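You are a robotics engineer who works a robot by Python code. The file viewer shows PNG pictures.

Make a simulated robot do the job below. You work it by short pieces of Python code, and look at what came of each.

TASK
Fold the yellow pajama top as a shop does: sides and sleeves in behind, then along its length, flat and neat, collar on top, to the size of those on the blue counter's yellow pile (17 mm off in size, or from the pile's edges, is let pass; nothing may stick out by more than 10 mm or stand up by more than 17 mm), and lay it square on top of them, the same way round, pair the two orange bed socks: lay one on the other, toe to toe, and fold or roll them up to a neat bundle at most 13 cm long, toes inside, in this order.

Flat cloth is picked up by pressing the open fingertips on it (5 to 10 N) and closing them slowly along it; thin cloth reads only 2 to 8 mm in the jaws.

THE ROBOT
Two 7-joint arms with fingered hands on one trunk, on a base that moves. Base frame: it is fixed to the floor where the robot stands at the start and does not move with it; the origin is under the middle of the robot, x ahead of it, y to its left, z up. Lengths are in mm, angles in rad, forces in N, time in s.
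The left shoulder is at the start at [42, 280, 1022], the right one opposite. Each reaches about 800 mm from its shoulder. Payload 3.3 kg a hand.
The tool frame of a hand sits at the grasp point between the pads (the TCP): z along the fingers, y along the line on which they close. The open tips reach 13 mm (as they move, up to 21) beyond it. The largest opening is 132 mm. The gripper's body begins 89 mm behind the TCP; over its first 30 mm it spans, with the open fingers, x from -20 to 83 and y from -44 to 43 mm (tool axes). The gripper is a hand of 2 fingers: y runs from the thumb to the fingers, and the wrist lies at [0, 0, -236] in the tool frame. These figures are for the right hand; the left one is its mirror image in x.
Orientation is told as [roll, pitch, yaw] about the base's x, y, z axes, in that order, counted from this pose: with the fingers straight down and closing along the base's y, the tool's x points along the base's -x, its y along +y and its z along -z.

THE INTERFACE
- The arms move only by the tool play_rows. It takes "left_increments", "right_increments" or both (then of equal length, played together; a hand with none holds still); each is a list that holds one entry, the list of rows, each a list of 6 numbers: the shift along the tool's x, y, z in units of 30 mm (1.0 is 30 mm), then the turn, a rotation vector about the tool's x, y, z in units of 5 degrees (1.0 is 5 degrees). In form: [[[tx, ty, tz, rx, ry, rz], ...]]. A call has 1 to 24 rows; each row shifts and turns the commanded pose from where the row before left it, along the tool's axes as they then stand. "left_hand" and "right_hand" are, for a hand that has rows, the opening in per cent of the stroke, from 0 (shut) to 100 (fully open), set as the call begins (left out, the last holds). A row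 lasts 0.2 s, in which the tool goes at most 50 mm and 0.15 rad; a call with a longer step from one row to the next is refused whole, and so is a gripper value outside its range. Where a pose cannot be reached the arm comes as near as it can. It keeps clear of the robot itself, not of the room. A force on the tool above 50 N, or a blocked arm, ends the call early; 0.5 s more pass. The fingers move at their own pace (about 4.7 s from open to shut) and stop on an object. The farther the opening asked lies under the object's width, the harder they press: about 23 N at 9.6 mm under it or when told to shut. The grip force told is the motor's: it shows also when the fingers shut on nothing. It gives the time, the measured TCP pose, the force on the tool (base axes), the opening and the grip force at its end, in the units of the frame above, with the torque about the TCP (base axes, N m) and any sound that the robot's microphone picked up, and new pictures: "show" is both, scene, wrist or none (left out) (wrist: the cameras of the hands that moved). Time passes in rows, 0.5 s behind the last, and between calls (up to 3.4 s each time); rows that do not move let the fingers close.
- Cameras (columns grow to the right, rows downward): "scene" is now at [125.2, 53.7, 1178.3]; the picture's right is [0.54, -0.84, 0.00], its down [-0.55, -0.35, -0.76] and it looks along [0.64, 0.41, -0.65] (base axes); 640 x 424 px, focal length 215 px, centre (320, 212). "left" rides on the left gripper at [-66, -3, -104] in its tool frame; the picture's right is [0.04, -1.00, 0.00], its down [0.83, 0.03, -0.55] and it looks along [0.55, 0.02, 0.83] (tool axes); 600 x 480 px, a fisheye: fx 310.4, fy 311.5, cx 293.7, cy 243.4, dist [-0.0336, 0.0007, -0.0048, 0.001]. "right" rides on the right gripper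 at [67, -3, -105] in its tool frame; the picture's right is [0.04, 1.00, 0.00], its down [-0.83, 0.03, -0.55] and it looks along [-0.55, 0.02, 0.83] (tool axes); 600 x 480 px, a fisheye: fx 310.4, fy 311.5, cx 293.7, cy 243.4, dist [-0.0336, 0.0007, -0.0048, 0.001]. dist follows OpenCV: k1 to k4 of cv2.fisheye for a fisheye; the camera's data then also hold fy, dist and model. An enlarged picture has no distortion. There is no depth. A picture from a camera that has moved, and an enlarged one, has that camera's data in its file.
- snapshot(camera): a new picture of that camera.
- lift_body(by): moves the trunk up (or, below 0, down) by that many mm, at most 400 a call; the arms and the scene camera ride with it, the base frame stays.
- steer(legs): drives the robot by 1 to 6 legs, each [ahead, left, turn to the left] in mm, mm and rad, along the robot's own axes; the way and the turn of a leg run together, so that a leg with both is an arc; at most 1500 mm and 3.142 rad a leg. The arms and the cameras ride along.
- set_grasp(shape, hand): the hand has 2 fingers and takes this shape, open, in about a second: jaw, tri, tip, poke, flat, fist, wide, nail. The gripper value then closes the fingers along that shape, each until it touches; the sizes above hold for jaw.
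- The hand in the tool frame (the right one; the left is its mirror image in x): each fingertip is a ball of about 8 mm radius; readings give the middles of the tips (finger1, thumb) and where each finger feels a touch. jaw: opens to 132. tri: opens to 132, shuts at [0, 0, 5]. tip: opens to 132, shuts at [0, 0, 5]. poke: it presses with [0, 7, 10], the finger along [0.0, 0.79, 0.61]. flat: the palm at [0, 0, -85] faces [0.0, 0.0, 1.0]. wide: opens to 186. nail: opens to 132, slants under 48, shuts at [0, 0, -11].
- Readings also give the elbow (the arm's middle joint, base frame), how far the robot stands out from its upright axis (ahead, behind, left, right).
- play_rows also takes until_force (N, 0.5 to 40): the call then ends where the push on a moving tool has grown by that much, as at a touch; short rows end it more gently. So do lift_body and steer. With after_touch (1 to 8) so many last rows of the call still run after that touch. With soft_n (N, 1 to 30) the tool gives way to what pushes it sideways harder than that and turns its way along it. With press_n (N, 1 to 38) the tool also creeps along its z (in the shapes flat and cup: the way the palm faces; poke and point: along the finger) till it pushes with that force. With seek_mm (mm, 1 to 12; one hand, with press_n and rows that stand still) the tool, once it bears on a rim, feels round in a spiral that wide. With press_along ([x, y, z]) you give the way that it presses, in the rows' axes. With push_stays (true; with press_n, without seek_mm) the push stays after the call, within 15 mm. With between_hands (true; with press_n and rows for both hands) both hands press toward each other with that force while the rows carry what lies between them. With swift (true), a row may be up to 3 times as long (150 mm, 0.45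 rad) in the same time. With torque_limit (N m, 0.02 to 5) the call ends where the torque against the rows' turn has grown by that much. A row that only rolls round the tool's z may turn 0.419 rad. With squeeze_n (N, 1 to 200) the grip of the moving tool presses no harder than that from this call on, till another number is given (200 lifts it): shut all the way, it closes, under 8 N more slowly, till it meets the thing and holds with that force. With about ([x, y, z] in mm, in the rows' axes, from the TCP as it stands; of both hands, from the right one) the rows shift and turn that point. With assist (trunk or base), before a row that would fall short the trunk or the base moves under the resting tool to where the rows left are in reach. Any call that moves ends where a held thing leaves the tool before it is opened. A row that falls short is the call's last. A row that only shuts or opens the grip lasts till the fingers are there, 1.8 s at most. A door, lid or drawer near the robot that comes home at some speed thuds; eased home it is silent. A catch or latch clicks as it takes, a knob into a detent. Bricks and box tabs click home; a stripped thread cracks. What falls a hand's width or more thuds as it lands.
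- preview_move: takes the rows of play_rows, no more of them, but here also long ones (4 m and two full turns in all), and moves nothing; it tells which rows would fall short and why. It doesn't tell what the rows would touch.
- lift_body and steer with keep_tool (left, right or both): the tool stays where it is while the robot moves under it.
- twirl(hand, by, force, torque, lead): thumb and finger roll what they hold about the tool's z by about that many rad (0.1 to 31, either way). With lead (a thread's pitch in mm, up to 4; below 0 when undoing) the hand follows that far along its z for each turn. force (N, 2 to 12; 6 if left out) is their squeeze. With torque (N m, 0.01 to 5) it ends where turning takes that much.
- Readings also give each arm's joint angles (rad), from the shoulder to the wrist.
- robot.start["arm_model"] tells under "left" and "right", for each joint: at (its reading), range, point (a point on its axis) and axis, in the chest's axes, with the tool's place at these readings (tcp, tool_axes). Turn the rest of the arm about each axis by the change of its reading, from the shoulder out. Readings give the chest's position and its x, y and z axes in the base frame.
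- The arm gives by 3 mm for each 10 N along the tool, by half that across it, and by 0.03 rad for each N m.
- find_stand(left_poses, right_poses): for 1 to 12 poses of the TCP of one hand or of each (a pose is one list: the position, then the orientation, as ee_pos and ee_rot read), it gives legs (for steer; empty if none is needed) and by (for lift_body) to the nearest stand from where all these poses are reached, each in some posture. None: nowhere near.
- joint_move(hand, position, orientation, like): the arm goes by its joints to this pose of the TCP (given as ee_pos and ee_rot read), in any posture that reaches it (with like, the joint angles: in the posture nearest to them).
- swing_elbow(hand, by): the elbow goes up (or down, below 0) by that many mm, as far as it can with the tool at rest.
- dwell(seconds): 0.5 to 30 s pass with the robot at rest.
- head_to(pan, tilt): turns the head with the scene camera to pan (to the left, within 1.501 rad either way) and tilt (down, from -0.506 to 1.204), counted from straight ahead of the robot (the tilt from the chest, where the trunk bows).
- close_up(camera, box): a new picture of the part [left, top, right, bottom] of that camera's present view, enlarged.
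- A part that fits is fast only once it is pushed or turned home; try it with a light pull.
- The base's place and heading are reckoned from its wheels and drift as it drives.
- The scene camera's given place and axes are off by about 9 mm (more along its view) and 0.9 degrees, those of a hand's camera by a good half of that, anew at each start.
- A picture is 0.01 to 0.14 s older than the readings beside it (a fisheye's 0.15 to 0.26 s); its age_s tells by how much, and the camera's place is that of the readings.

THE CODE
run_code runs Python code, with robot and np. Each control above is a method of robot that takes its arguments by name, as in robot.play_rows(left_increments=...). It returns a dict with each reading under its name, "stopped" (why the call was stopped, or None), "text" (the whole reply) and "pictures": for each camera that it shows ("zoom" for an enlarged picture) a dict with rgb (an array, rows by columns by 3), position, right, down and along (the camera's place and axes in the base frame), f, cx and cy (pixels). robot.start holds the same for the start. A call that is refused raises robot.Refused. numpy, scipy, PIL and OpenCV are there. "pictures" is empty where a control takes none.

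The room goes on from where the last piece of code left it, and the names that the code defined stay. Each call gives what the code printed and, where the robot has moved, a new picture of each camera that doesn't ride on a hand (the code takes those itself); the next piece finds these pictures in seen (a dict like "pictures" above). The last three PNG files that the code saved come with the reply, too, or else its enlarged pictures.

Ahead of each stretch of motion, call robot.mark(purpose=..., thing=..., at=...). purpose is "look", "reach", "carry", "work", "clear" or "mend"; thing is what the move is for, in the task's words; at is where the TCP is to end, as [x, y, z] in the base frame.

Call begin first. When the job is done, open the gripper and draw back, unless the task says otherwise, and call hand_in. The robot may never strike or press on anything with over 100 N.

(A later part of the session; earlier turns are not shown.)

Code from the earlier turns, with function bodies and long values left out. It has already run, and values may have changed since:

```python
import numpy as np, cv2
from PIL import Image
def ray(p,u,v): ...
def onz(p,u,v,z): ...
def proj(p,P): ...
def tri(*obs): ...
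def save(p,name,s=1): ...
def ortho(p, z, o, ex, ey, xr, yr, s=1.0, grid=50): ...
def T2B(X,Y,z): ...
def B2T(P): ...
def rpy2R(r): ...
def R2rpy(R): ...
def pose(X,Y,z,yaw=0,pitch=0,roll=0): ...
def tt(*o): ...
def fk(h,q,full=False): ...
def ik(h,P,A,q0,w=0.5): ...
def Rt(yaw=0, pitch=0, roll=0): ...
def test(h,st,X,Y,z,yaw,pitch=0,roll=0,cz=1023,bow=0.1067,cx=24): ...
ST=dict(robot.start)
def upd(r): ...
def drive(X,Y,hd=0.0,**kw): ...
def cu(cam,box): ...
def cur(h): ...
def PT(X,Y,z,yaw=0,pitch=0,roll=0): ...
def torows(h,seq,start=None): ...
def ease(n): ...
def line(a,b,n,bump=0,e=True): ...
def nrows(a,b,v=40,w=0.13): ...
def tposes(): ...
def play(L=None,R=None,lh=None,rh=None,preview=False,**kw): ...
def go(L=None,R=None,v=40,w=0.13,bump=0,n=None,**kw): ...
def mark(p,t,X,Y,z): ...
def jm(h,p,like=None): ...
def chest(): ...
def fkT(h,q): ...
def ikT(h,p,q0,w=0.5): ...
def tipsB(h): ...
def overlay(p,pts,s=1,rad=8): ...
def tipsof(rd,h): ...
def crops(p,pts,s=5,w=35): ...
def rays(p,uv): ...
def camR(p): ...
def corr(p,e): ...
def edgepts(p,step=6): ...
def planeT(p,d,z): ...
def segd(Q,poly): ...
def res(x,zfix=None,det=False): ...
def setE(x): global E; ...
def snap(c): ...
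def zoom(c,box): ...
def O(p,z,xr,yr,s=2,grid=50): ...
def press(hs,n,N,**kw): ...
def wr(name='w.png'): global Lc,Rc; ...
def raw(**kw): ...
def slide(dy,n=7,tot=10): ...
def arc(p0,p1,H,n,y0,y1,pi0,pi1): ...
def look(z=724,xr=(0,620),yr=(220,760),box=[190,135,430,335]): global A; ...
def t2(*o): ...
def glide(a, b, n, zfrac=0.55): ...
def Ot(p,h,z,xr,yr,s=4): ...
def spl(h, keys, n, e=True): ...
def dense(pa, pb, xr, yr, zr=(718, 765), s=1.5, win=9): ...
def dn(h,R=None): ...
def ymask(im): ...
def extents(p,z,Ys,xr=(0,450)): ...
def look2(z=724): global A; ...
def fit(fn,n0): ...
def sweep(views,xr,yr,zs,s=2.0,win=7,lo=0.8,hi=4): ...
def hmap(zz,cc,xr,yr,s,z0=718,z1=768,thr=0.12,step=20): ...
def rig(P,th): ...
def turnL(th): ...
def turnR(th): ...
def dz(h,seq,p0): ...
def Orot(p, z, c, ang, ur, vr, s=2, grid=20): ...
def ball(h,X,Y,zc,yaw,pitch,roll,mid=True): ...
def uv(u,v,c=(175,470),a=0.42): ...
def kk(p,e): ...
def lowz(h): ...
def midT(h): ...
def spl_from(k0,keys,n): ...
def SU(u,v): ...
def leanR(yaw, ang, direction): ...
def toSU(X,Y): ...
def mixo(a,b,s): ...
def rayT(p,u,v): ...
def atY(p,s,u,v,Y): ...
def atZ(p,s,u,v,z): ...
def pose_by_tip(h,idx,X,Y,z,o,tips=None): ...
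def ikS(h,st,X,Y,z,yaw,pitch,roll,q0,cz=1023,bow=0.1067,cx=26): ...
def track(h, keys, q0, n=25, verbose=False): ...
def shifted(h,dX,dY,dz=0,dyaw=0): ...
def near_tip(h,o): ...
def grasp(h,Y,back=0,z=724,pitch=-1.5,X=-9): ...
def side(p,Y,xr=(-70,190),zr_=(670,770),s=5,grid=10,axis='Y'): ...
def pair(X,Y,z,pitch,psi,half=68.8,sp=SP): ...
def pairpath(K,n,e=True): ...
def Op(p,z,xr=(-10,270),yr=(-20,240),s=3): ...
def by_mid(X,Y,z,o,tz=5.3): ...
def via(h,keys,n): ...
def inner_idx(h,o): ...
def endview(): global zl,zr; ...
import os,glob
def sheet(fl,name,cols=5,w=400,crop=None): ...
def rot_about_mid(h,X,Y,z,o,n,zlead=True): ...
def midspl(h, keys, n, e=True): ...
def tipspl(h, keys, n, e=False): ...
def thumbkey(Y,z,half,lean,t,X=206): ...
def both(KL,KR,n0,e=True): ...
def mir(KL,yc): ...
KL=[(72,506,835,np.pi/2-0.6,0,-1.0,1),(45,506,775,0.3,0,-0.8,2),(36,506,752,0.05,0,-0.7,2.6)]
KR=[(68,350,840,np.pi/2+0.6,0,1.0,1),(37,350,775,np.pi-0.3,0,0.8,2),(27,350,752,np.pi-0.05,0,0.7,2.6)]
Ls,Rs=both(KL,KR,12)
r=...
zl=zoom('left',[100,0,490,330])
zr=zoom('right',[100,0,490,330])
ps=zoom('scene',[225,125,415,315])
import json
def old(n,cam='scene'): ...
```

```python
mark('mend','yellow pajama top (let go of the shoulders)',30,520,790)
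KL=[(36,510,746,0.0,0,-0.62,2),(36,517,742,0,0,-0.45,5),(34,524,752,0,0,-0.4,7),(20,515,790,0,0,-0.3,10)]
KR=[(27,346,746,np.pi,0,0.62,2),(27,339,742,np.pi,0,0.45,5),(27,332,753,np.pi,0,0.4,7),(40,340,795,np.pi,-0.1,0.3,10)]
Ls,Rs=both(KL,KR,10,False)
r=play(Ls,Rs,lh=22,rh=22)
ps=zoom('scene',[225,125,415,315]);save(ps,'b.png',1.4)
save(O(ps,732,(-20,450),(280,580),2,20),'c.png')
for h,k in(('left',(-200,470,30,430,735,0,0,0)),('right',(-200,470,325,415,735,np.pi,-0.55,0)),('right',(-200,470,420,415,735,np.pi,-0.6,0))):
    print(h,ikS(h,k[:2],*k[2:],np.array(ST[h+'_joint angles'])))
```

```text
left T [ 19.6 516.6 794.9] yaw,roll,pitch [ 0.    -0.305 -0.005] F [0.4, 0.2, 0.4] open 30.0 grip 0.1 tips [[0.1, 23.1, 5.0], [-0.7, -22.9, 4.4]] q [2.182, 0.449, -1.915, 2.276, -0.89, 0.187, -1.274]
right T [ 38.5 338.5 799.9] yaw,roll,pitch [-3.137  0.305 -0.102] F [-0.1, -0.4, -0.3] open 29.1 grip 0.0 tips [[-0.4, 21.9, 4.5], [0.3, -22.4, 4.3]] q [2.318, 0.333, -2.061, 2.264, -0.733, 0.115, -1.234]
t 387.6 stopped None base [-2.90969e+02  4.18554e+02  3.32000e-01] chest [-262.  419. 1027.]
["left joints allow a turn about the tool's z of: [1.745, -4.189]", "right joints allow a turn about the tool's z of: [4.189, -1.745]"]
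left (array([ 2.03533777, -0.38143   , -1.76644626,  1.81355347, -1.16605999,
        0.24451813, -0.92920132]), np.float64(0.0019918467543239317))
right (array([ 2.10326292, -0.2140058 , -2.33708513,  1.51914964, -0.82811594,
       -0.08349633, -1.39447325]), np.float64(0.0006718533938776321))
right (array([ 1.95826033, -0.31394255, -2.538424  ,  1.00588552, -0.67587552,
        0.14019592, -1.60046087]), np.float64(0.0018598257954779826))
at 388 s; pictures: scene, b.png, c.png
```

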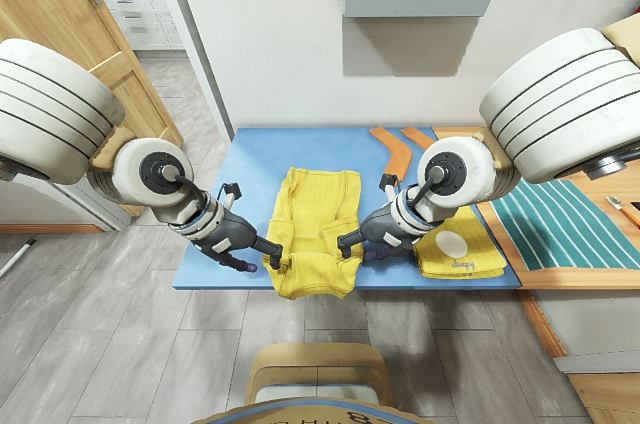

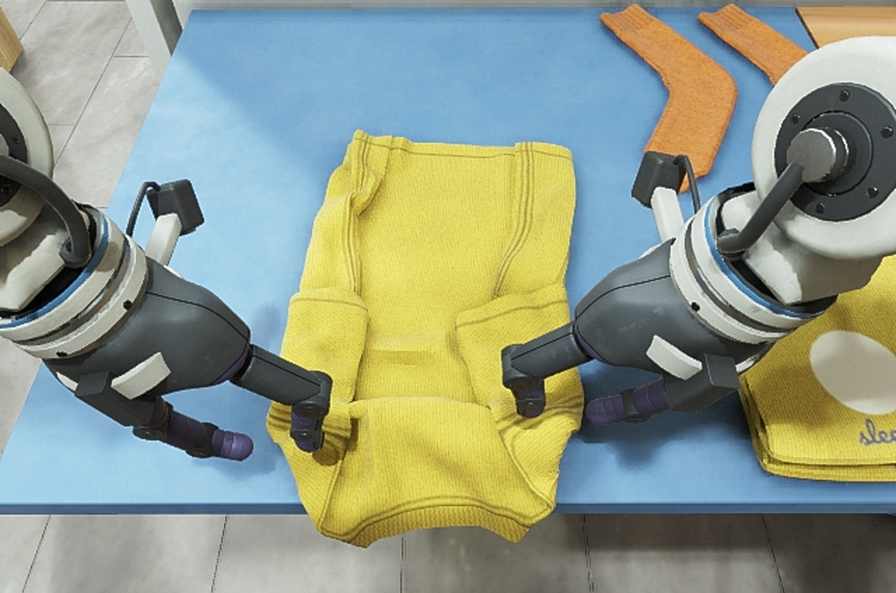

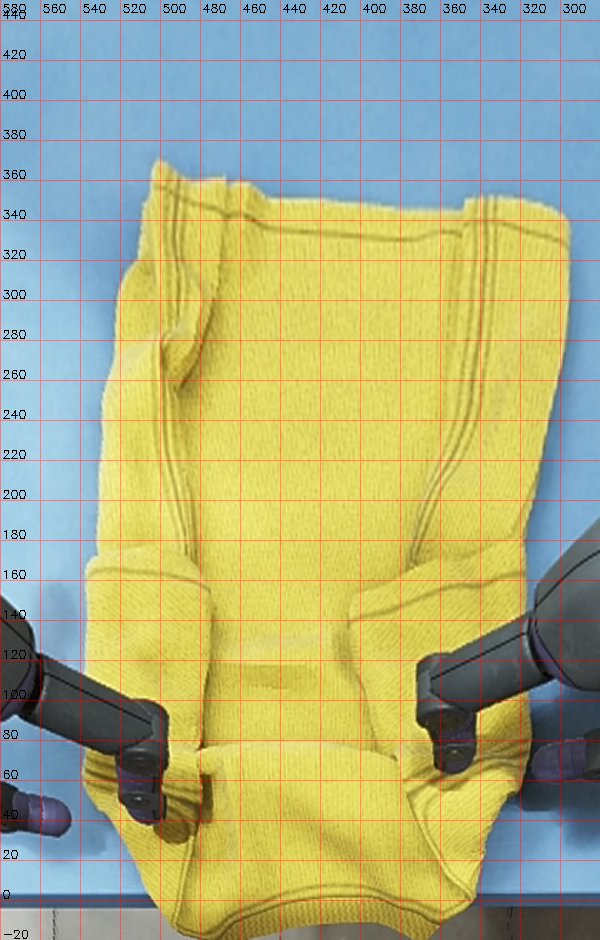

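```python
mark('mend','yellow pajama top (pin the collar, draw the pleat out)',21,432,736)
r=drive(-218,462)
KL=[(45,500,790,0,0,-0.2,1),(21,436,762,0,0,-0.03,2),(21,432,734,0,0,0,2.8)]
KR=[(215,385,792,np.pi,-0.3,0.15,1),(285,410,762,np.pi,-0.42,0.02,2),(290,412,734,np.pi,-0.45,0,2.8)]
Ls,Rs=both(KL,KR,10)
r=play(Ls,Rs,preview=True)
r=play(Ls,Rs,lh=42,rh=55)
print([B2T(t).round(1) for h in('left','right') for t in tipsB(h)])
zl=zoom('left',[100,0,490,330]);zr=zoom('right',[100,0,490,330]);ps=zoom('scene',[225,125,435,355])
save(np.hstack([zl['rgb'],zr['rgb']]),'a.png');save(ps,'b.png',1.4)
```

```text
left hand would fall short: row 7, 8, 9, 10 (row 7: the arm would meet the robot's body; short by 7.0 mm and 0.017 rad; the last pose is in reach with the trunk moved by -100.0 mm; with assist the robot looks for a place from which the rows are in reach)
left fingertips at the last pose, as now bent (base frame): [[285.0, 464.0, 734.0], [300.0, 420.0, 734.0]]
right fingertips at the last pose, as now bent (base frame): [[560.0, 491.0, 734.0], [544.0, 534.0, 735.0]]
left T [ 21.8 439.4 769.7] yaw,roll,pitch [ 0.005 -0.042 -0.003] F [0.6, 0.0, 0.2] open 54.9 grip 0.0 tips [[-0.3, 34.7, 4.9], [-0.2, -35.5, 5.5]] q [1.976, -0.267, -1.592, 1.901, -1.347, 0.211, -0.949]
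right T [284.3 410.3 763.8] yaw,roll,pitch [-3.138  0.022 -0.424] F [0.2, -0.7, -0.2] open 72.3 grip 0.1 tips [[0.4, 43.6, 4.7], [0.0, -45.1, 4.3]] q [2.176, -0.129, -2.238, 1.576, -0.873, 0.07, -1.433]
t 391.6 stopped None base [-2.19915e+02  4.63487e+02  3.43000e-01] chest [-191.  463. 1026.]
["left hand out of reach, approached as far as the arm can: row 7 (row 7: the arm would meet the robot's body; short by 7.0 mm and 0.017 rad)", "left joints allow a turn about the tool's z of: [0.0, -4.014]", "right joints allow a turn about the tool's z of: [4.712, -1.047]"]
[array([ 22. , 473.9, 763.3]), array([ 22.2, 403.7, 765.7]), array([287.1, 366.8, 758.8]), array([285.5, 455.5, 760.7])]
at 392 s; pictures: scene, a.png, b.png
```

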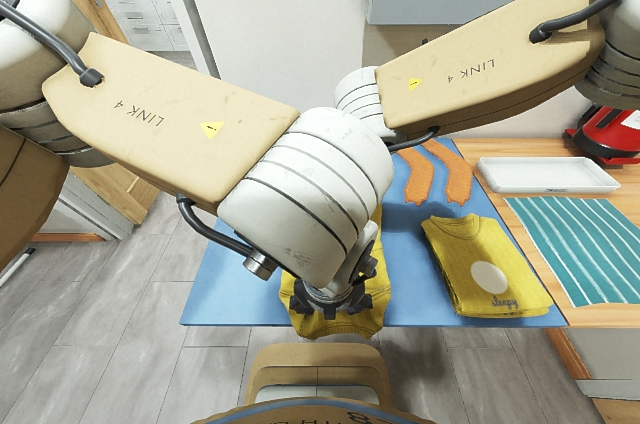

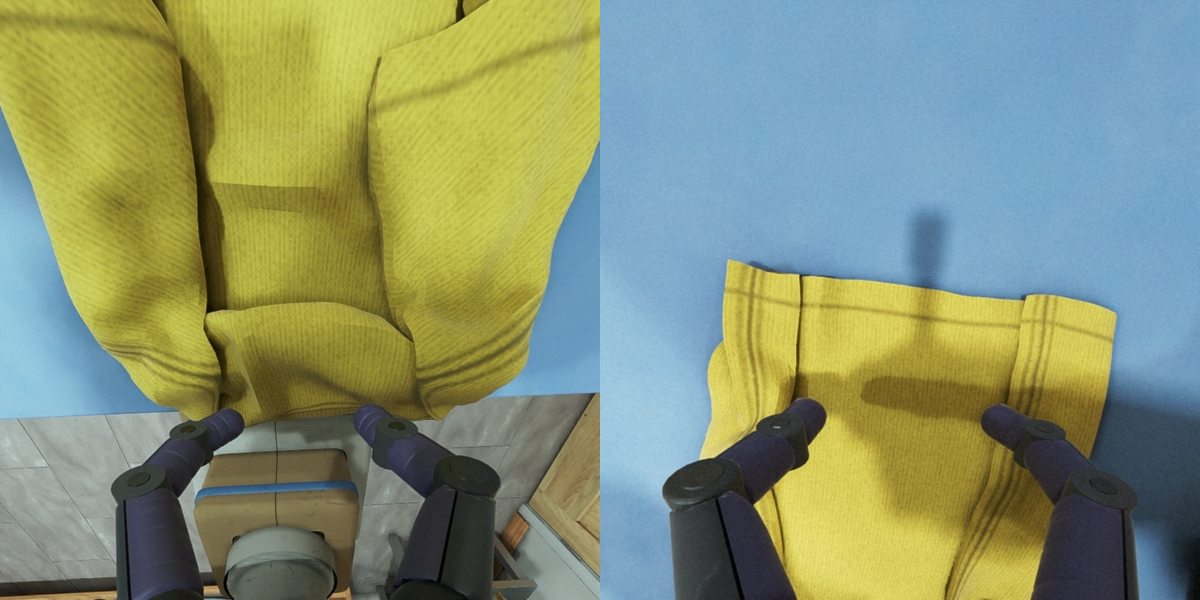

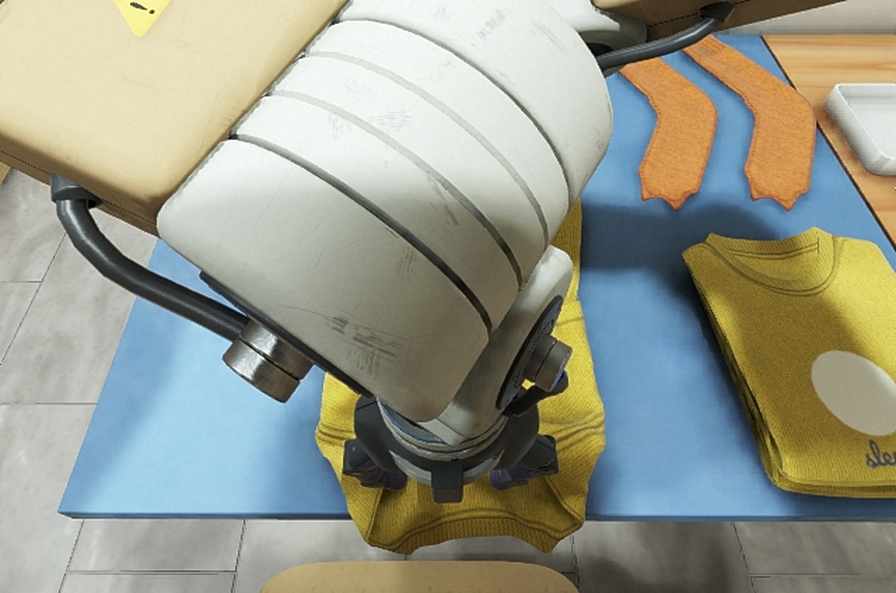

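```python
KL=[(22,434,750,0,0.14,0,1),(22,432,732,0,0.17,0,2)];KR=[(300,412,750,np.pi,-0.33,0,1),(303,412,732,np.pi,-0.32,0,2)]
Ls,Rs=both(KL,KR,5)
r=play(Ls,Rs,preview=True)
if 'every row is in reach' in r['text']:
    r=play(Ls,Rs)
    print([B2T(t).round(1) for h in('left','right') for t in tipsB(h)])
    r=press(('left','right'),3,4)
    print([B2T(t).round(1) for h in('left','right') for t in tipsB(h)])
    zl=zoom('left',[100,0,490,330]);zr=zoom('right',[100,0,490,330])
    save(np.hstack([zl['rgb'],zr['rgb']]),'a.png')
```

```text
left hand would fall short: row 3 (row 3: the arm would meet the robot's body; short by 9.0 mm and 0.035 rad; the last pose is in reach with the trunk moved by -100.0 mm; with assist the robot looks for a place from which the rows are in reach)
left fingertips at the last pose, as now bent (base frame): [[282.0, 476.0, 733.0], [305.0, 409.0, 733.0]]
right fingertips at the last pose, as now bent (base frame): [[579.0, 475.0, 732.0], [550.0, 559.0, 733.0]]
at 392 s; pictures: scene
```

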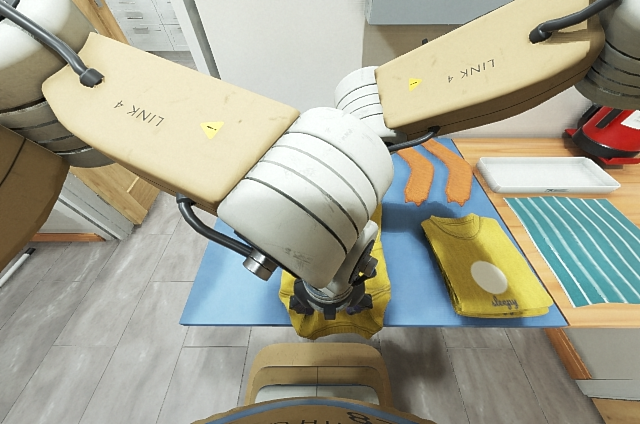

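```python
KL=[(22,436,760,0,0,-0.35,1),(22,428,748,0,0,-0.45,2),(22,426,735.5,0,0,-0.45,3)];KR=[(292,412,755,np.pi,-0.38,0,1),(298,412,745,np.pi,-0.38,0,2),(300,412,731.5,np.pi,-0.38,0,3)]
Ls,Rs=both(KL,KR,10,False)
r=play(Ls,Rs,preview=True)
if 'every row is in reach' in r['text']:
    r=play(Ls,Rs,lh=3)
    print([B2T(t).round(1) for h in('left','right') for t in tipsB(h)])
    r=press(('left','right'),4,4)
    print([B2T(t).round(1) for h in('left','right') for t in tipsB(h)])
    zl=zoom('left',[100,0,490,330]);zr=zoom('right',[100,0,490,330])
    save(np.hstack([zl['rgb'],zr['rgb']]),'a.png')
```

```text
every row is in reach
left fingertips at the last pose, as now bent (base frame): [[285.0, 467.0, 721.0], [306.0, 406.0, 752.0]]
right fingertips at the last pose, as now bent (base frame): [[576.0, 474.0, 732.0], [547.0, 558.0, 732.0]]
left T [ 22.2 428.  740.6] yaw,roll,pitch [-0.002 -0.447  0.005] F [0.3, 0.5, 0.6] open 4.2 grip 2.3 tips [[-0.4, 6.7, 2.7], [-0.3, -5.9, 2.9]] q [1.763, 0.054, -1.681, 2.208, -1.052, -0.227, -1.042]
right T [297.4 412.1 735.9] yaw,roll,pitch [ 3.141 -0.005 -0.386] F [-0.1, -1.2, 0.2] open 72.6 grip 0.0 tips [[0.4, 43.6, 4.7], [0.0, -45.1, 4.3]] q [2.019, -0.138, -2.164, 1.389, -0.991, 0.058, -1.578]
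t 394.1 stopped None base [-2.19915e+02  4.63487e+02  3.43000e-01] chest [-190.  463. 1026.]
["left joints allow a turn about the tool's z of: [1.92, -4.014]", "right joints allow a turn about the tool's z of: [4.887, -1.222]"]
[array([ 22.6, 432.9, 735.3]), array([ 22.5, 421.5, 740.5]), array([299.4, 368.5, 731.9]), array([299.1, 457.2, 731.7])]
left T [ 22.2 428.1 740.4] yaw,roll,pitch [-0.002 -0.447  0.005] F [0.3, 0.3, 0.7] open 3.9 grip 0.0 tips [[0.0, 9.6, 4.5], [-0.1, -11.3, 5.2]] q [1.763, 0.054, -1.681, 2.208, -1.052, -0.227, -1.042]
right T [297.3 412.  735.9] yaw,roll,pitch [ 3.141 -0.004 -0.386] F [-0.1, -0.7, 0.2] open 72.6 grip 0.1 tips [[0.4, 43.6, 4.7], [0.0, -45.1, 4.3]] q [2.019, -0.138, -2.162, 1.391, -0.991, 0.058, -1.578]
t 394.8 stopped stopped in row 2 (left hand): the held thing left the tool; the commanded pose is now the measured one base [-2.19915e+02  4.63487e+02  3.43000e-01] chest [-190.  463. 1026.]
["left joints allow a turn about the tool's z of: [1.92, -4.014]", "right joints allow a turn about the tool's z of: [4.887, -1.222]", 'stopped in row 2 (left hand): the held thing left the tool; the commanded pose is now the measured one']
[array([ 22.2, 434.8, 732.2]), array([ 22.3, 415.7, 740.6]), array([299.4, 368.3, 731.9]), array([299. , 457. , 731.7])]
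at 395 s; pictures: scene, a.png
```

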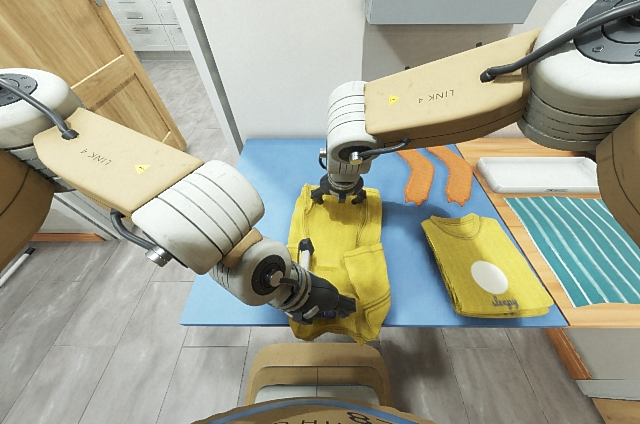

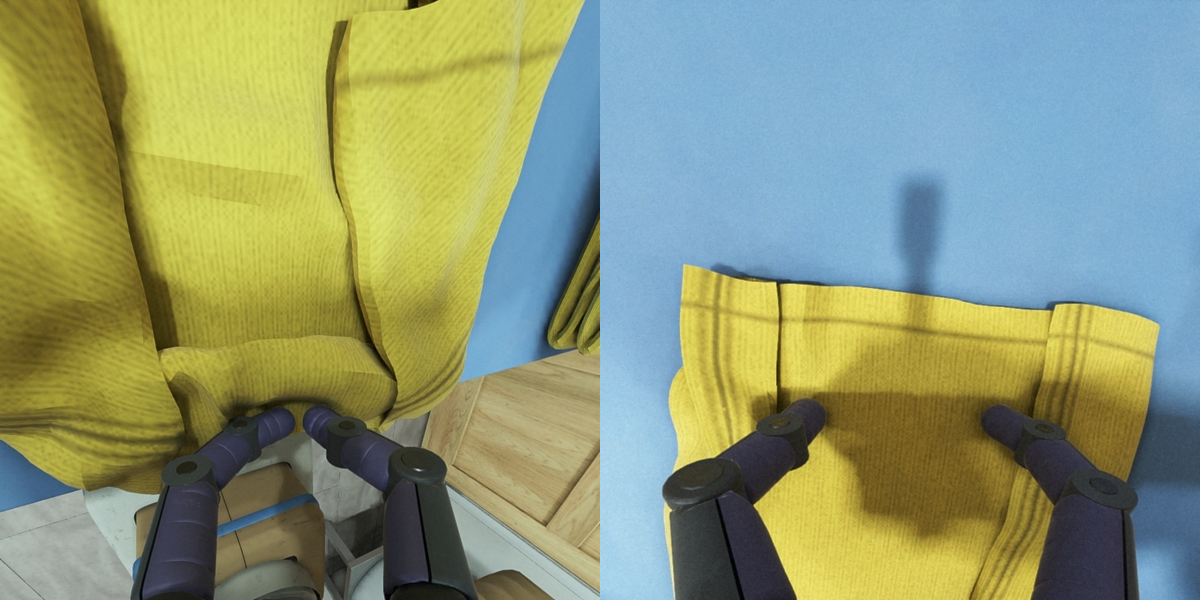

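```python
mark('mend','yellow pajama top (draw the pleat out)',372,418,734)
r=press(('left','right'),4,4)
P,R=cur('right');tgt=(P+T2B(72,6,0)-T2B(0,0,0),R)
Rs=line(cur('right'),tgt,8);Ls=[cur('left')]*8
r=play(Ls,Rs,press_n=3.5)
print([B2T(t).round(1) for h in('left','right') for t in tipsB(h)])
zl=snap('left');zr=snap('right');ps=zoom('scene',[225,125,435,355])
save(np.hstack([zl['rgb'],zr['rgb']]),'a.png');save(ps,'b.png',1.4)
```

```text
left T [ 21.7 426.5 738.1] yaw,roll,pitch [-0.002 -0.447  0.005] F [0.2, 0.3, 1.1] open 4.2 grip 0.1 tips [[0.0, 9.6, 4.5], [-0.1, -11.3, 5.2]] q [1.756, 0.047, -1.684, 2.199, -1.051, -0.232, -1.047]
right T [298.1 412.1 734.8] yaw,roll,pitch [-3.14  -0.006 -0.386] F [-0.5, -0.9, 3.6] open 72.3 grip 0.1 tips [[0.6, 44.8, 5.2], [0.0, -45.1, 4.3]] q [2.016, -0.141, -2.168, 1.381, -0.991, 0.059, -1.581]
t 395.8 stopped None base [-2.19915e+02  4.63487e+02  3.43000e-01] chest [-191.  463. 1026.]
["left joints allow a turn about the tool's z of: [1.92, -4.014]", "right joints allow a turn about the tool's z of: [4.887, -1.222]"]
left T [ 21.7 426.1 737.5] yaw,roll,pitch [-0.002 -0.447  0.005] F [0.4, -0.1, 4.3] open 4.2 grip 0.2 tips [[0.0, 9.6, 4.5], [-0.1, -11.3, 5.2]] q [1.754, 0.045, -1.686, 2.197, -1.051, -0.236, -1.049]
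right T [370.  419.  734.9] yaw,roll,pitch [-3.14  -0.004 -0.384] F [-0.9, -1.0, 1.6] open 72.3 grip 0.2 tips [[0.6, 44.8, 5.2], [0.0, -45.1, 4.3]] q [1.901, -0.304, -2.328, 0.824, -0.923, 0.332, -1.838]
t 397.9 stopped None base [-2.19948e+02  4.63393e+02  3.43000e-01] chest [-191.  463. 1026.]
["left joints allow a turn about the tool's z of: [1.92, -4.014]", "right joints allow a turn about the tool's z of: [6.283, 0.0]"]
[array([ 21.7, 432.8, 729.3]), array([ 21.8, 413.7, 737.7]), array([372.5, 374.2, 730.5]), array([371.6, 464.1, 730.7])]
at 398 s; pictures: scene, a.png, b.png
```

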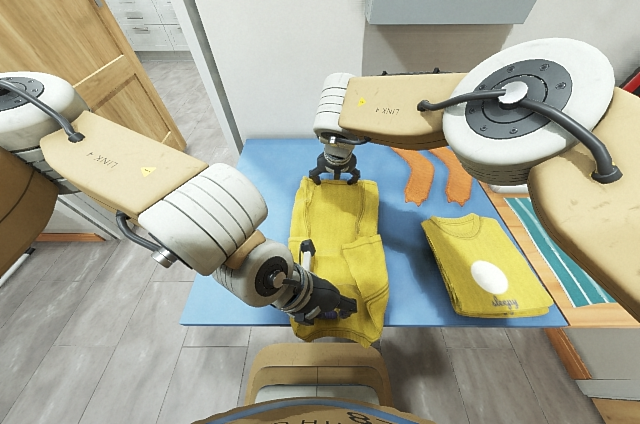

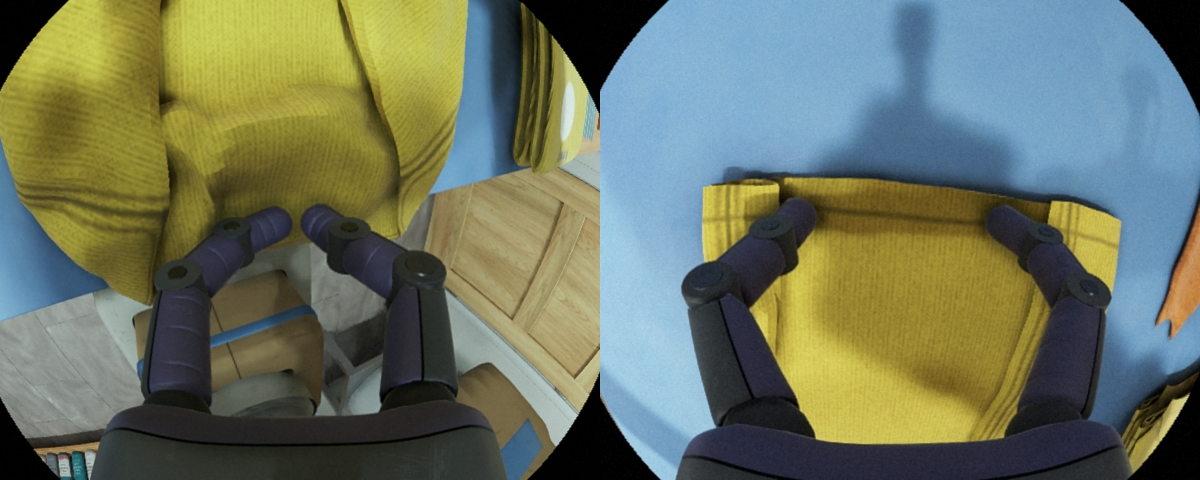

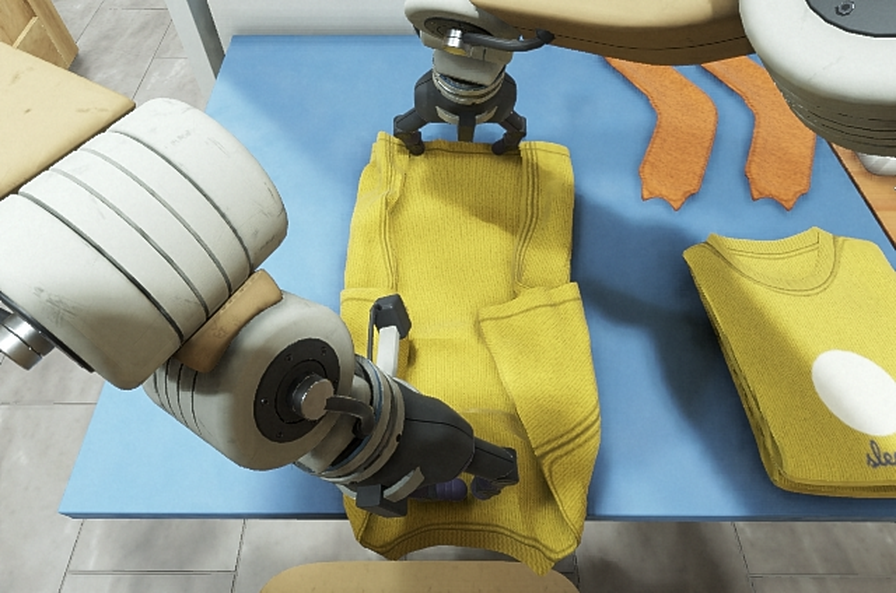

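```python
mark('mend','yellow pajama top (slide it fully onto the counter)',425,419,734)
KL=[(24,432,775,0,0,-0.48,1),(70,560,810,0.5,0,-0.5,2.5)]
Ls,_=fit(lambda n:(midspl('left',KL,n),None),7)
r=play(Ls,None,lh=25)
r=drive(-165,463);tposes()
zl=snap('left');zr=snap('right');ps=zoom('scene',[215,135,445,385])
save(np.hstack([zl['rgb'],zr['rgb']]),'a.png');save(ps,'b.png',1.4)
save(O(ps,732,(-20,480),(280,580),2,20),'c.png')
```

```text
left T [ 70.2 563.4 813.6] yaw,roll,pitch [ 0.501 -0.503  0.   ] F [0.2, 0.0, 0.5] open 32.4 grip 0.1 tips [[0.5, 25.2, 5.0], [-0.2, -24.9, 4.7]] q [1.887, 0.703, -1.525, 2.421, -1.066, 0.143, -0.829]
right T [370.3 419.1 735.1] yaw,roll,pitch [ 3.141 -0.005 -0.384] F [-0.9, -0.7, 2.2] open 72.9 grip 0.1 tips [[-0.6, 43.9, 5.5], [0.0, -45.1, 4.3]] q [1.904, -0.3, -2.325, 0.829, -0.925, 0.328, -1.836]
t 400.2 stopped None base [-2.19948e+02  4.63393e+02  3.43000e-01] chest [-190.  464. 1025.]
["left joints allow a turn about the tool's z of: [2.094, -3.84]"]
left T [125.7 561.3 813.6] yaw,roll,pitch [ 0.495 -0.5    0.002] F [0.4, 0.2, 0.5] open 32.4 grip 0.1 tips [[0.5, 25.2, 5.0], [-0.2, -24.9, 4.7]] q [1.89, 0.702, -1.525, 2.423, -1.07, 0.143, -0.824]
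right T [425.2 415.5 735. ] yaw,roll,pitch [ 3.138 -0.008 -0.386] F [0.1, -0.6, 1.7] open 72.9 grip 0.0 tips [[0.3, 44.6, 4.8], [0.0, -45.1, 4.3]] q [1.904, -0.3, -2.325, 0.831, -0.925, 0.326, -1.836]
t 402.5 stopped None base [-1.61150e+02  4.63666e+02  3.33000e-01] chest [-135.  464. 1025.]
at 403 s; pictures: scene, a.png, b.png, c.png
```

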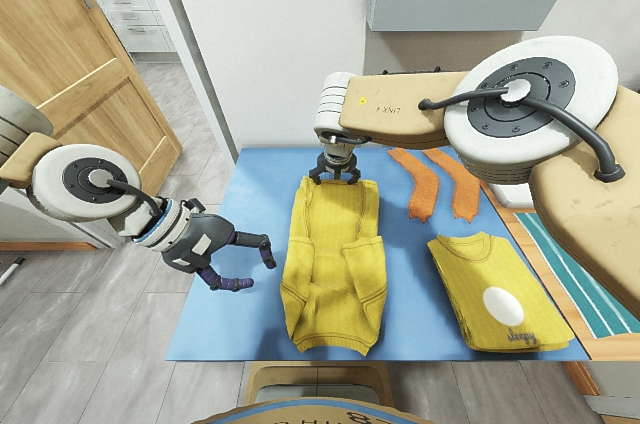

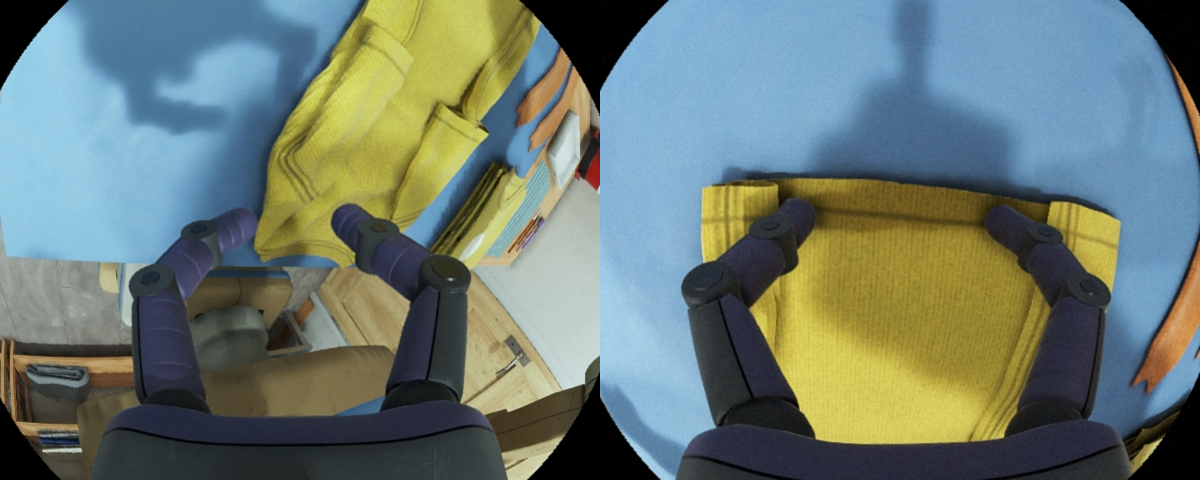

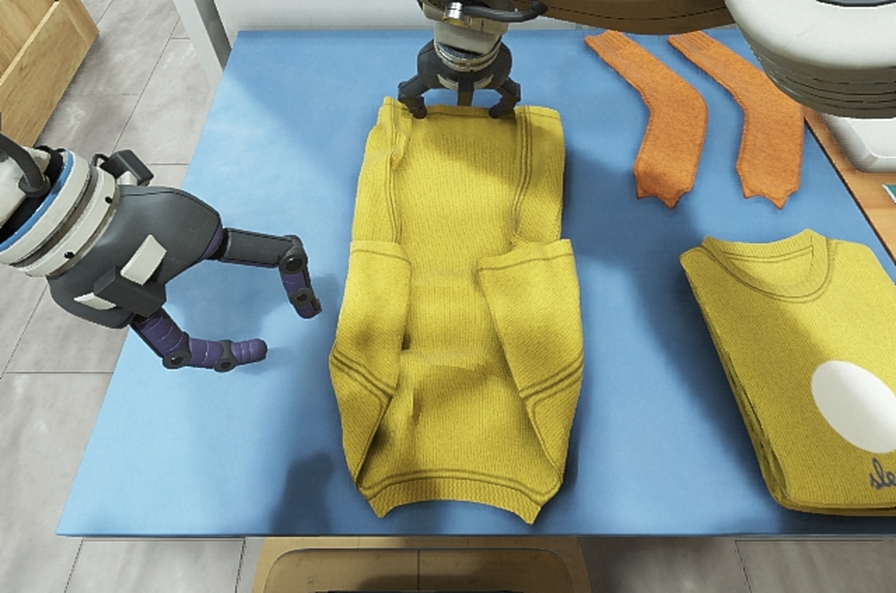

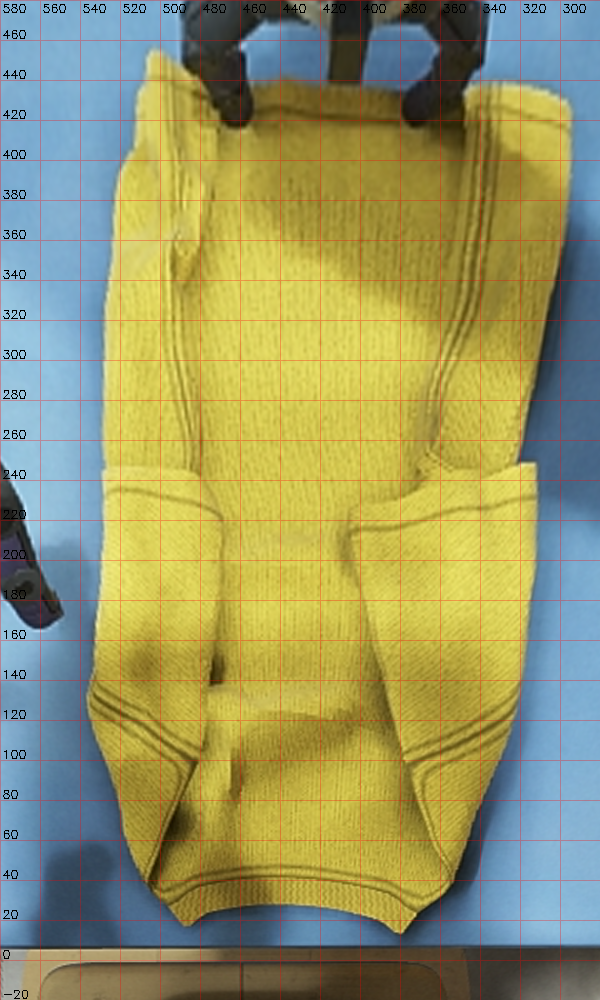

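```python
mark('mend','yellow pajama top (reach for the right sleeve)',235,400,790)
oL=leanR(np.pi/2+0.6,0.5,0.6);print(oL)
KL=[(190,520,815,1.3,0.2,-0.45,1),(255,452,800,*oL,2)]
KR=[(420,412,760,np.pi,-0.4,0.05,0.6),(400,372,800,np.pi-0.4,-0.35,0.4,2)]
Ls,Rs=both(KL,KR,10)
r=play(Ls,Rs,preview=True)
if 'every row is in reach' in r['text']:
    r=play(Ls,Rs,lh=22,rh=25)
    r=drive(-180,410);tposes()
    zl=snap('left');zr=snap('right');ps=zoom('scene',[215,135,445,385])
    save(np.hstack([zl['rgb'],zr['rgb']]),'a.png');save(ps,'b.png',1.4)
```

```text
(2.1114999940020036, 0.4235879050181206, -0.2741242841334881)
every row is in reach
left fingertips at the last pose, as now bent (base frame): [[494.0, 520.0, 812.0], [520.0, 556.0, 788.0]]
right fingertips at the last pose, as now bent (base frame): [[672.0, 470.0, 779.0], [667.0, 549.0, 822.0]]
left T [258.1 451.8 805. ] yaw,roll,pitch [ 2.109 -0.274  0.422] F [0.7, -0.2, 0.7] open 29.7 grip 0.1 tips [[-0.6, 21.7, 5.0], [-0.1, -23.4, 4.3]] q [2.023, -0.269, -2.321, 0.822, -0.827, 1.285, 0.442]
right T [397.9 368.  804.4] yaw,roll,pitch [ 2.735  0.404 -0.351] F [0.1, -0.4, 0.0] open 32.7 grip 0.2 tips [[0.2, 24.1, 5.3], [0.0, -24.9, 5.1]] q [1.941, 0.367, -1.859, 1.414, -0.89, 0.164, -1.658]
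t 407.5 stopped None base [-1.61277e+02  4.63605e+02  3.33000e-01] chest [-134.  461. 1025.]
["left joints allow a turn about the tool's z of: [4.014, 0.0]", "right joints allow a turn about the tool's z of: [5.061, -1.745]"]
left T [239.7 398.4 805. ] yaw,roll,pitch [ 2.114 -0.276  0.421] F [0.6, 0.1, 0.8] open 29.7 grip 0.0 tips [[-0.6, 21.7, 5.0], [-0.1, -23.4, 4.3]] q [2.023, -0.271, -2.321, 0.82, -0.826, 1.285, 0.443]
right T [379.9 315.6 804.5] yaw,roll,pitch [ 2.74   0.406 -0.352] F [-0.4, -0.4, -0.2] open 32.7 grip 0.1 tips [[0.2, 24.1, 5.3], [0.0, -24.9, 5.1]] q [1.941, 0.367, -1.859, 1.414, -0.89, 0.164, -1.658]
t 408.8 stopped None base [-1.81476e+02  4.06258e+02  3.45000e-01] chest [-153.  407. 1025.]
at 409 s; pictures: scene, a.png, b.png
```

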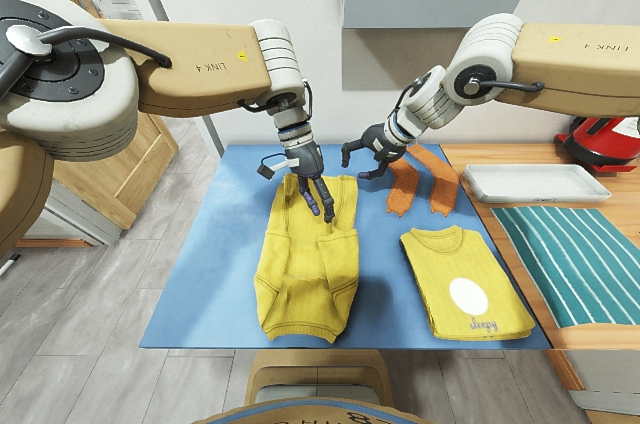

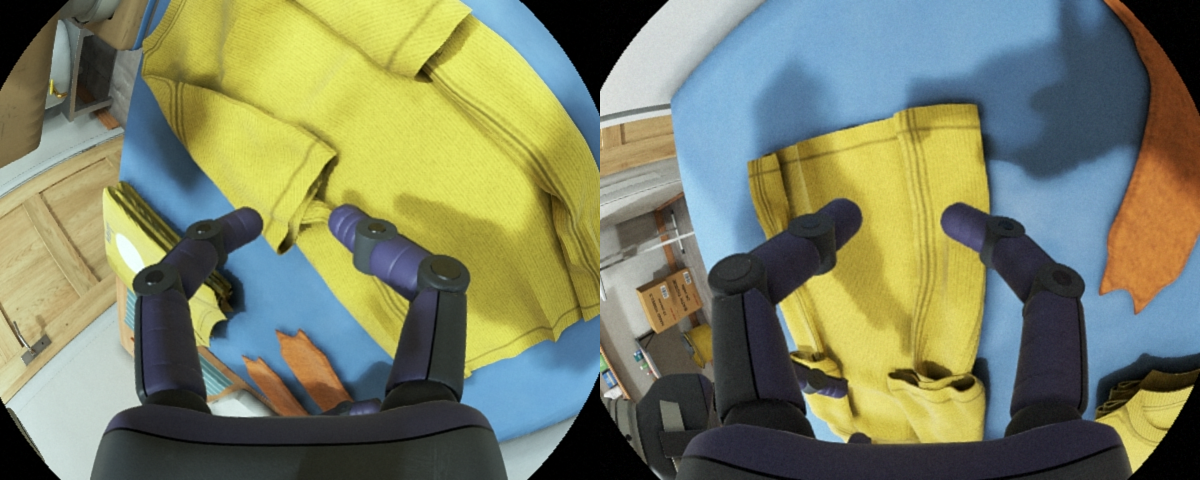

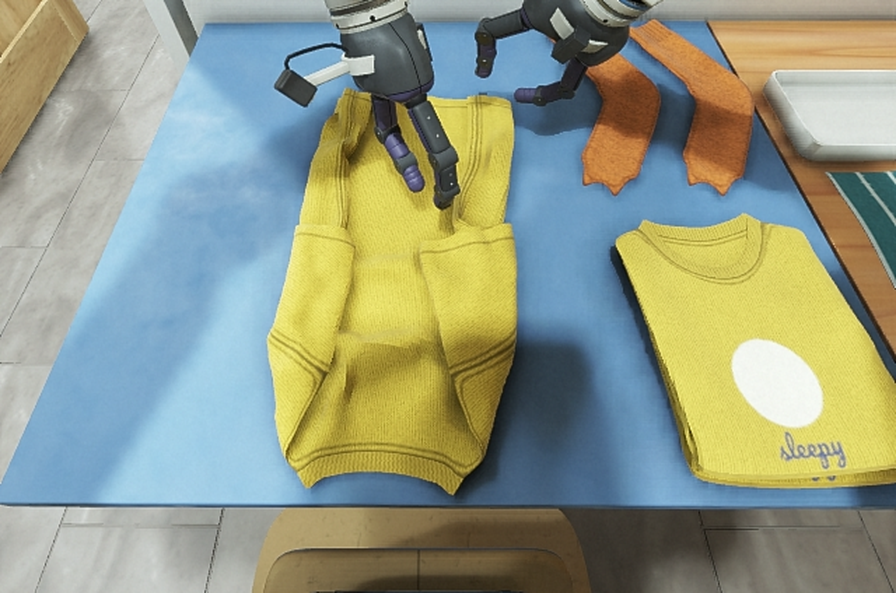

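```python
zl=zoom('left',[240,125,380,265]);zr=zoom('right',[270,340,400,450]);ps=zoom('scene',[305,215,375,265])
save(np.hstack([zl['rgb'],zr['rgb']]),'a.png');save(ps,'b.png',1.4)
save(np.hstack([O(zl,738,(190,280),(295,425),4,20),O(zr,738,(190,280),(295,425),4,20),O(ps,738,(190,280),(295,425),4,20)]),'c.png')
print(B2T(zl['position']),B2T(zr['position']),zl['rgb'].shape,zr['rgb'].shape,ps['rgb'].shape)
```

```text
[248.85385244 489.85238773 905.39404297] [405.70506229 256.26024846 912.97738655] (600, 600, 3) (600, 600, 3) (424, 640, 3)
at 409 s; pictures: a.png, b.png, c.png
```

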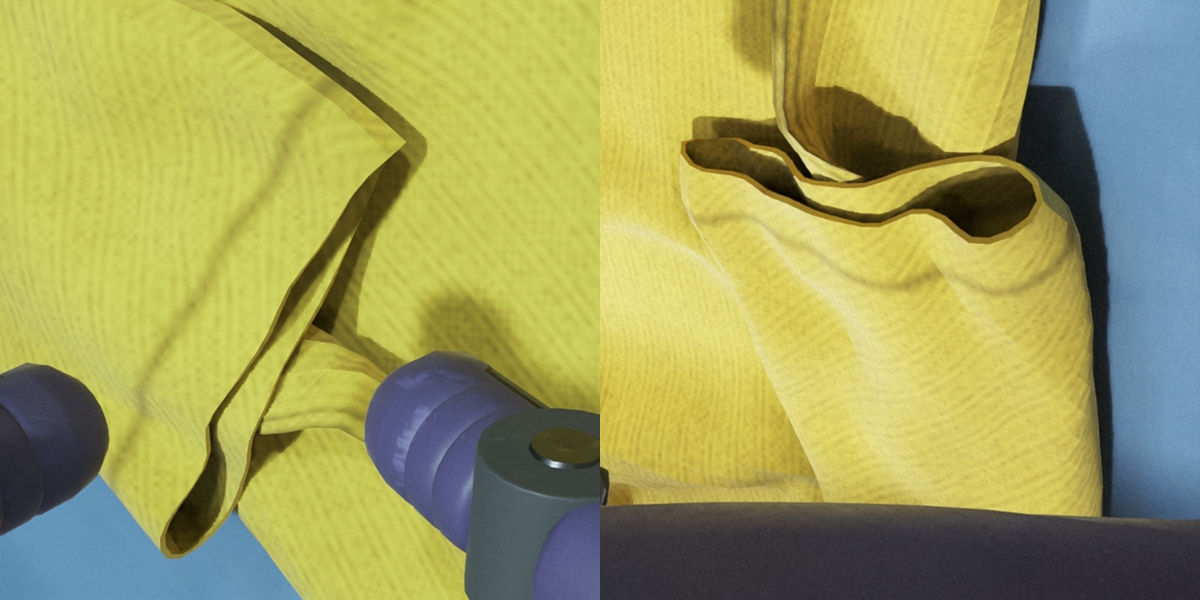

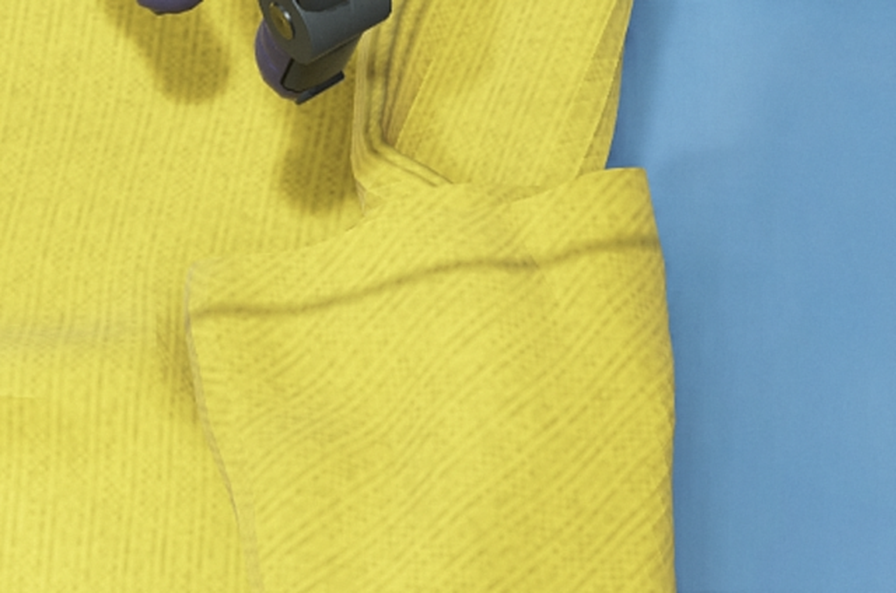

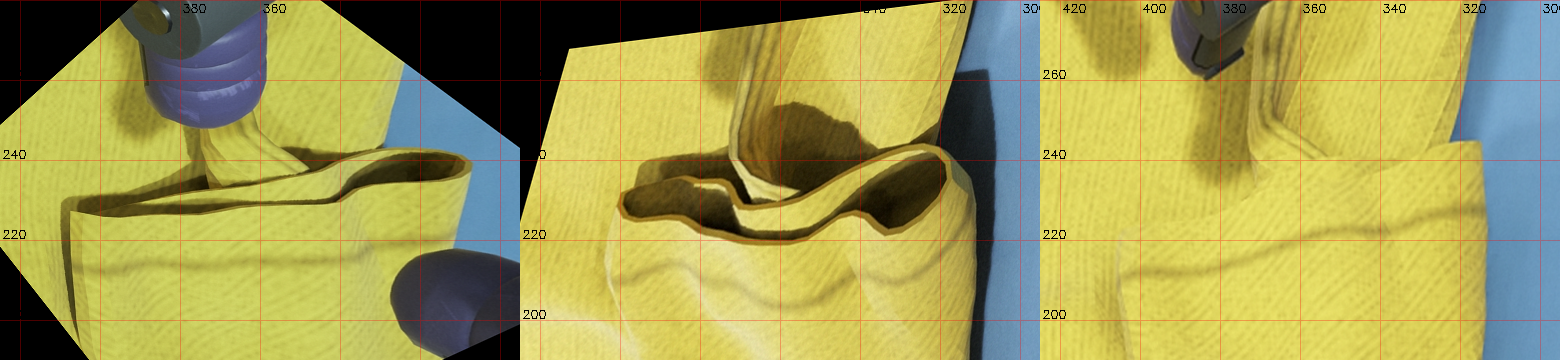

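```python
print('top corner',t2((zl,1,405,143),(zr,1,83,148)))
print('lower corner',t2((zl,1,175,557),(zr,1,437,198)))
print('dip top layer',t2((zl,1,208,432),(zr,1,322,210)))
print('top layer mid',t2((zl,1,270,335),(zr,1,250,223)))
save(side(zr,230,xr=(300,420),zr_=(710,770),s=8,axis='X')[:,::-1].copy(),'a.png')
```

```text
top corner (array([226. , 404.2, 733. ]), array([0.9, 0.9]))
lower corner (array([241.2, 315.9, 744.1]), array([0.5, 0.5]))
dip top layer (array([230.3, 341.6, 740.7]), array([0.5, 0.5]))
top layer mid (array([225. , 361.4, 738. ]), array([4.8, 4.8]))
at 409 s; pictures: a.png
```

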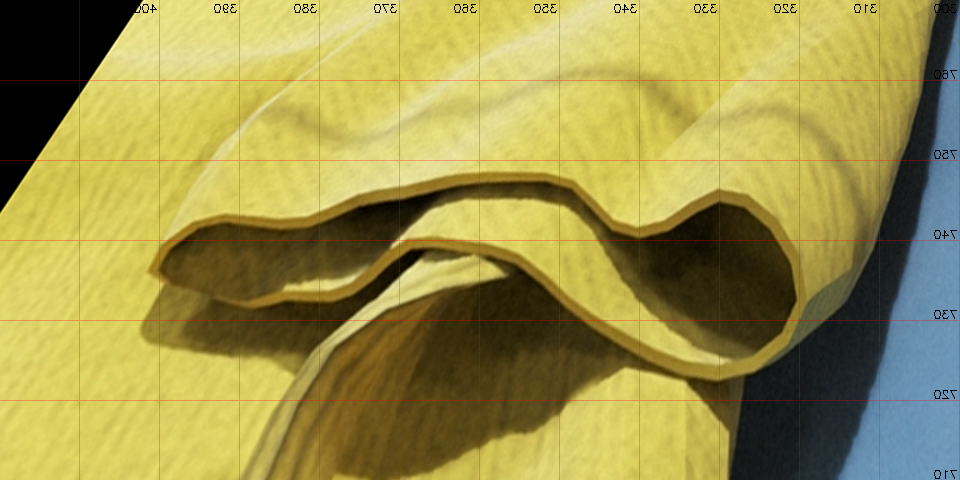

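```python
mark('mend','yellow pajama top (pinch the right sleeve)',214,397,739)
phi=1.3;oL=leanR(np.pi/2+phi,0.16,phi);print(oL)
KL=[(219,398,768,*mixo(oL,(2.11,0.42,-0.27),0.2),1),(214,397,735,*oL,2)]
Ls,_=fit(lambda n:(midspl('left',KL,n),None),8)
r=play(Ls,None,preview=True)
if 'every row is in reach' in r['text']:
    r=play(Ls,None,lh=16)
    print([B2T(t).round(1) for t in tipsB('left')])
    zl=zoom('left',[200,110,400,290]);zr=zoom('right',[240,330,400,450]);ps=zoom('scene',[295,205,375,265])
    save(np.hstack([zl['rgb'][::-1,::-1],zr['rgb']]),'a.png');save(ps,'b.png',1.2)
```

```text
(2.8674646529953964, 0.04314203095177649, -0.15412179385160085)
every row is in reach
left fingertips at the last pose, as now bent (base frame): [[486.0, 453.0, 739.0], [483.0, 497.0, 732.0]]
left T [213.7 399.  740. ] yaw,roll,pitch [ 2.868 -0.156  0.041] F [0.3, 0.2, 0.8] open 21.6 grip 0.0 tips [[-0.1, 18.6, 5.3], [-0.1, -19.2, 4.7]] q [1.913, -0.101, -1.854, 1.393, -1.147, 0.332, 1.271]
right T [380.1 316.5 804.4] yaw,roll,pitch [ 2.742  0.405 -0.351] F [-0.3, -0.5, 0.0] open 32.7 grip 0.1 tips [[0.2, 24.1, 5.3], [0.0, -24.9, 5.1]] q [1.941, 0.365, -1.859, 1.412, -0.89, 0.164, -1.658]
t 411.4 stopped None base [-1.81443e+02  4.06352e+02  3.46000e-01] chest [-153.  407. 1025.]
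["left joints allow a turn about the tool's z of: [2.618, -1.92]"]
[array([208.5, 380.5, 737.8]), array([218.5, 416.5, 732.3])]
at 411 s; pictures: scene, a.png, b.png
```

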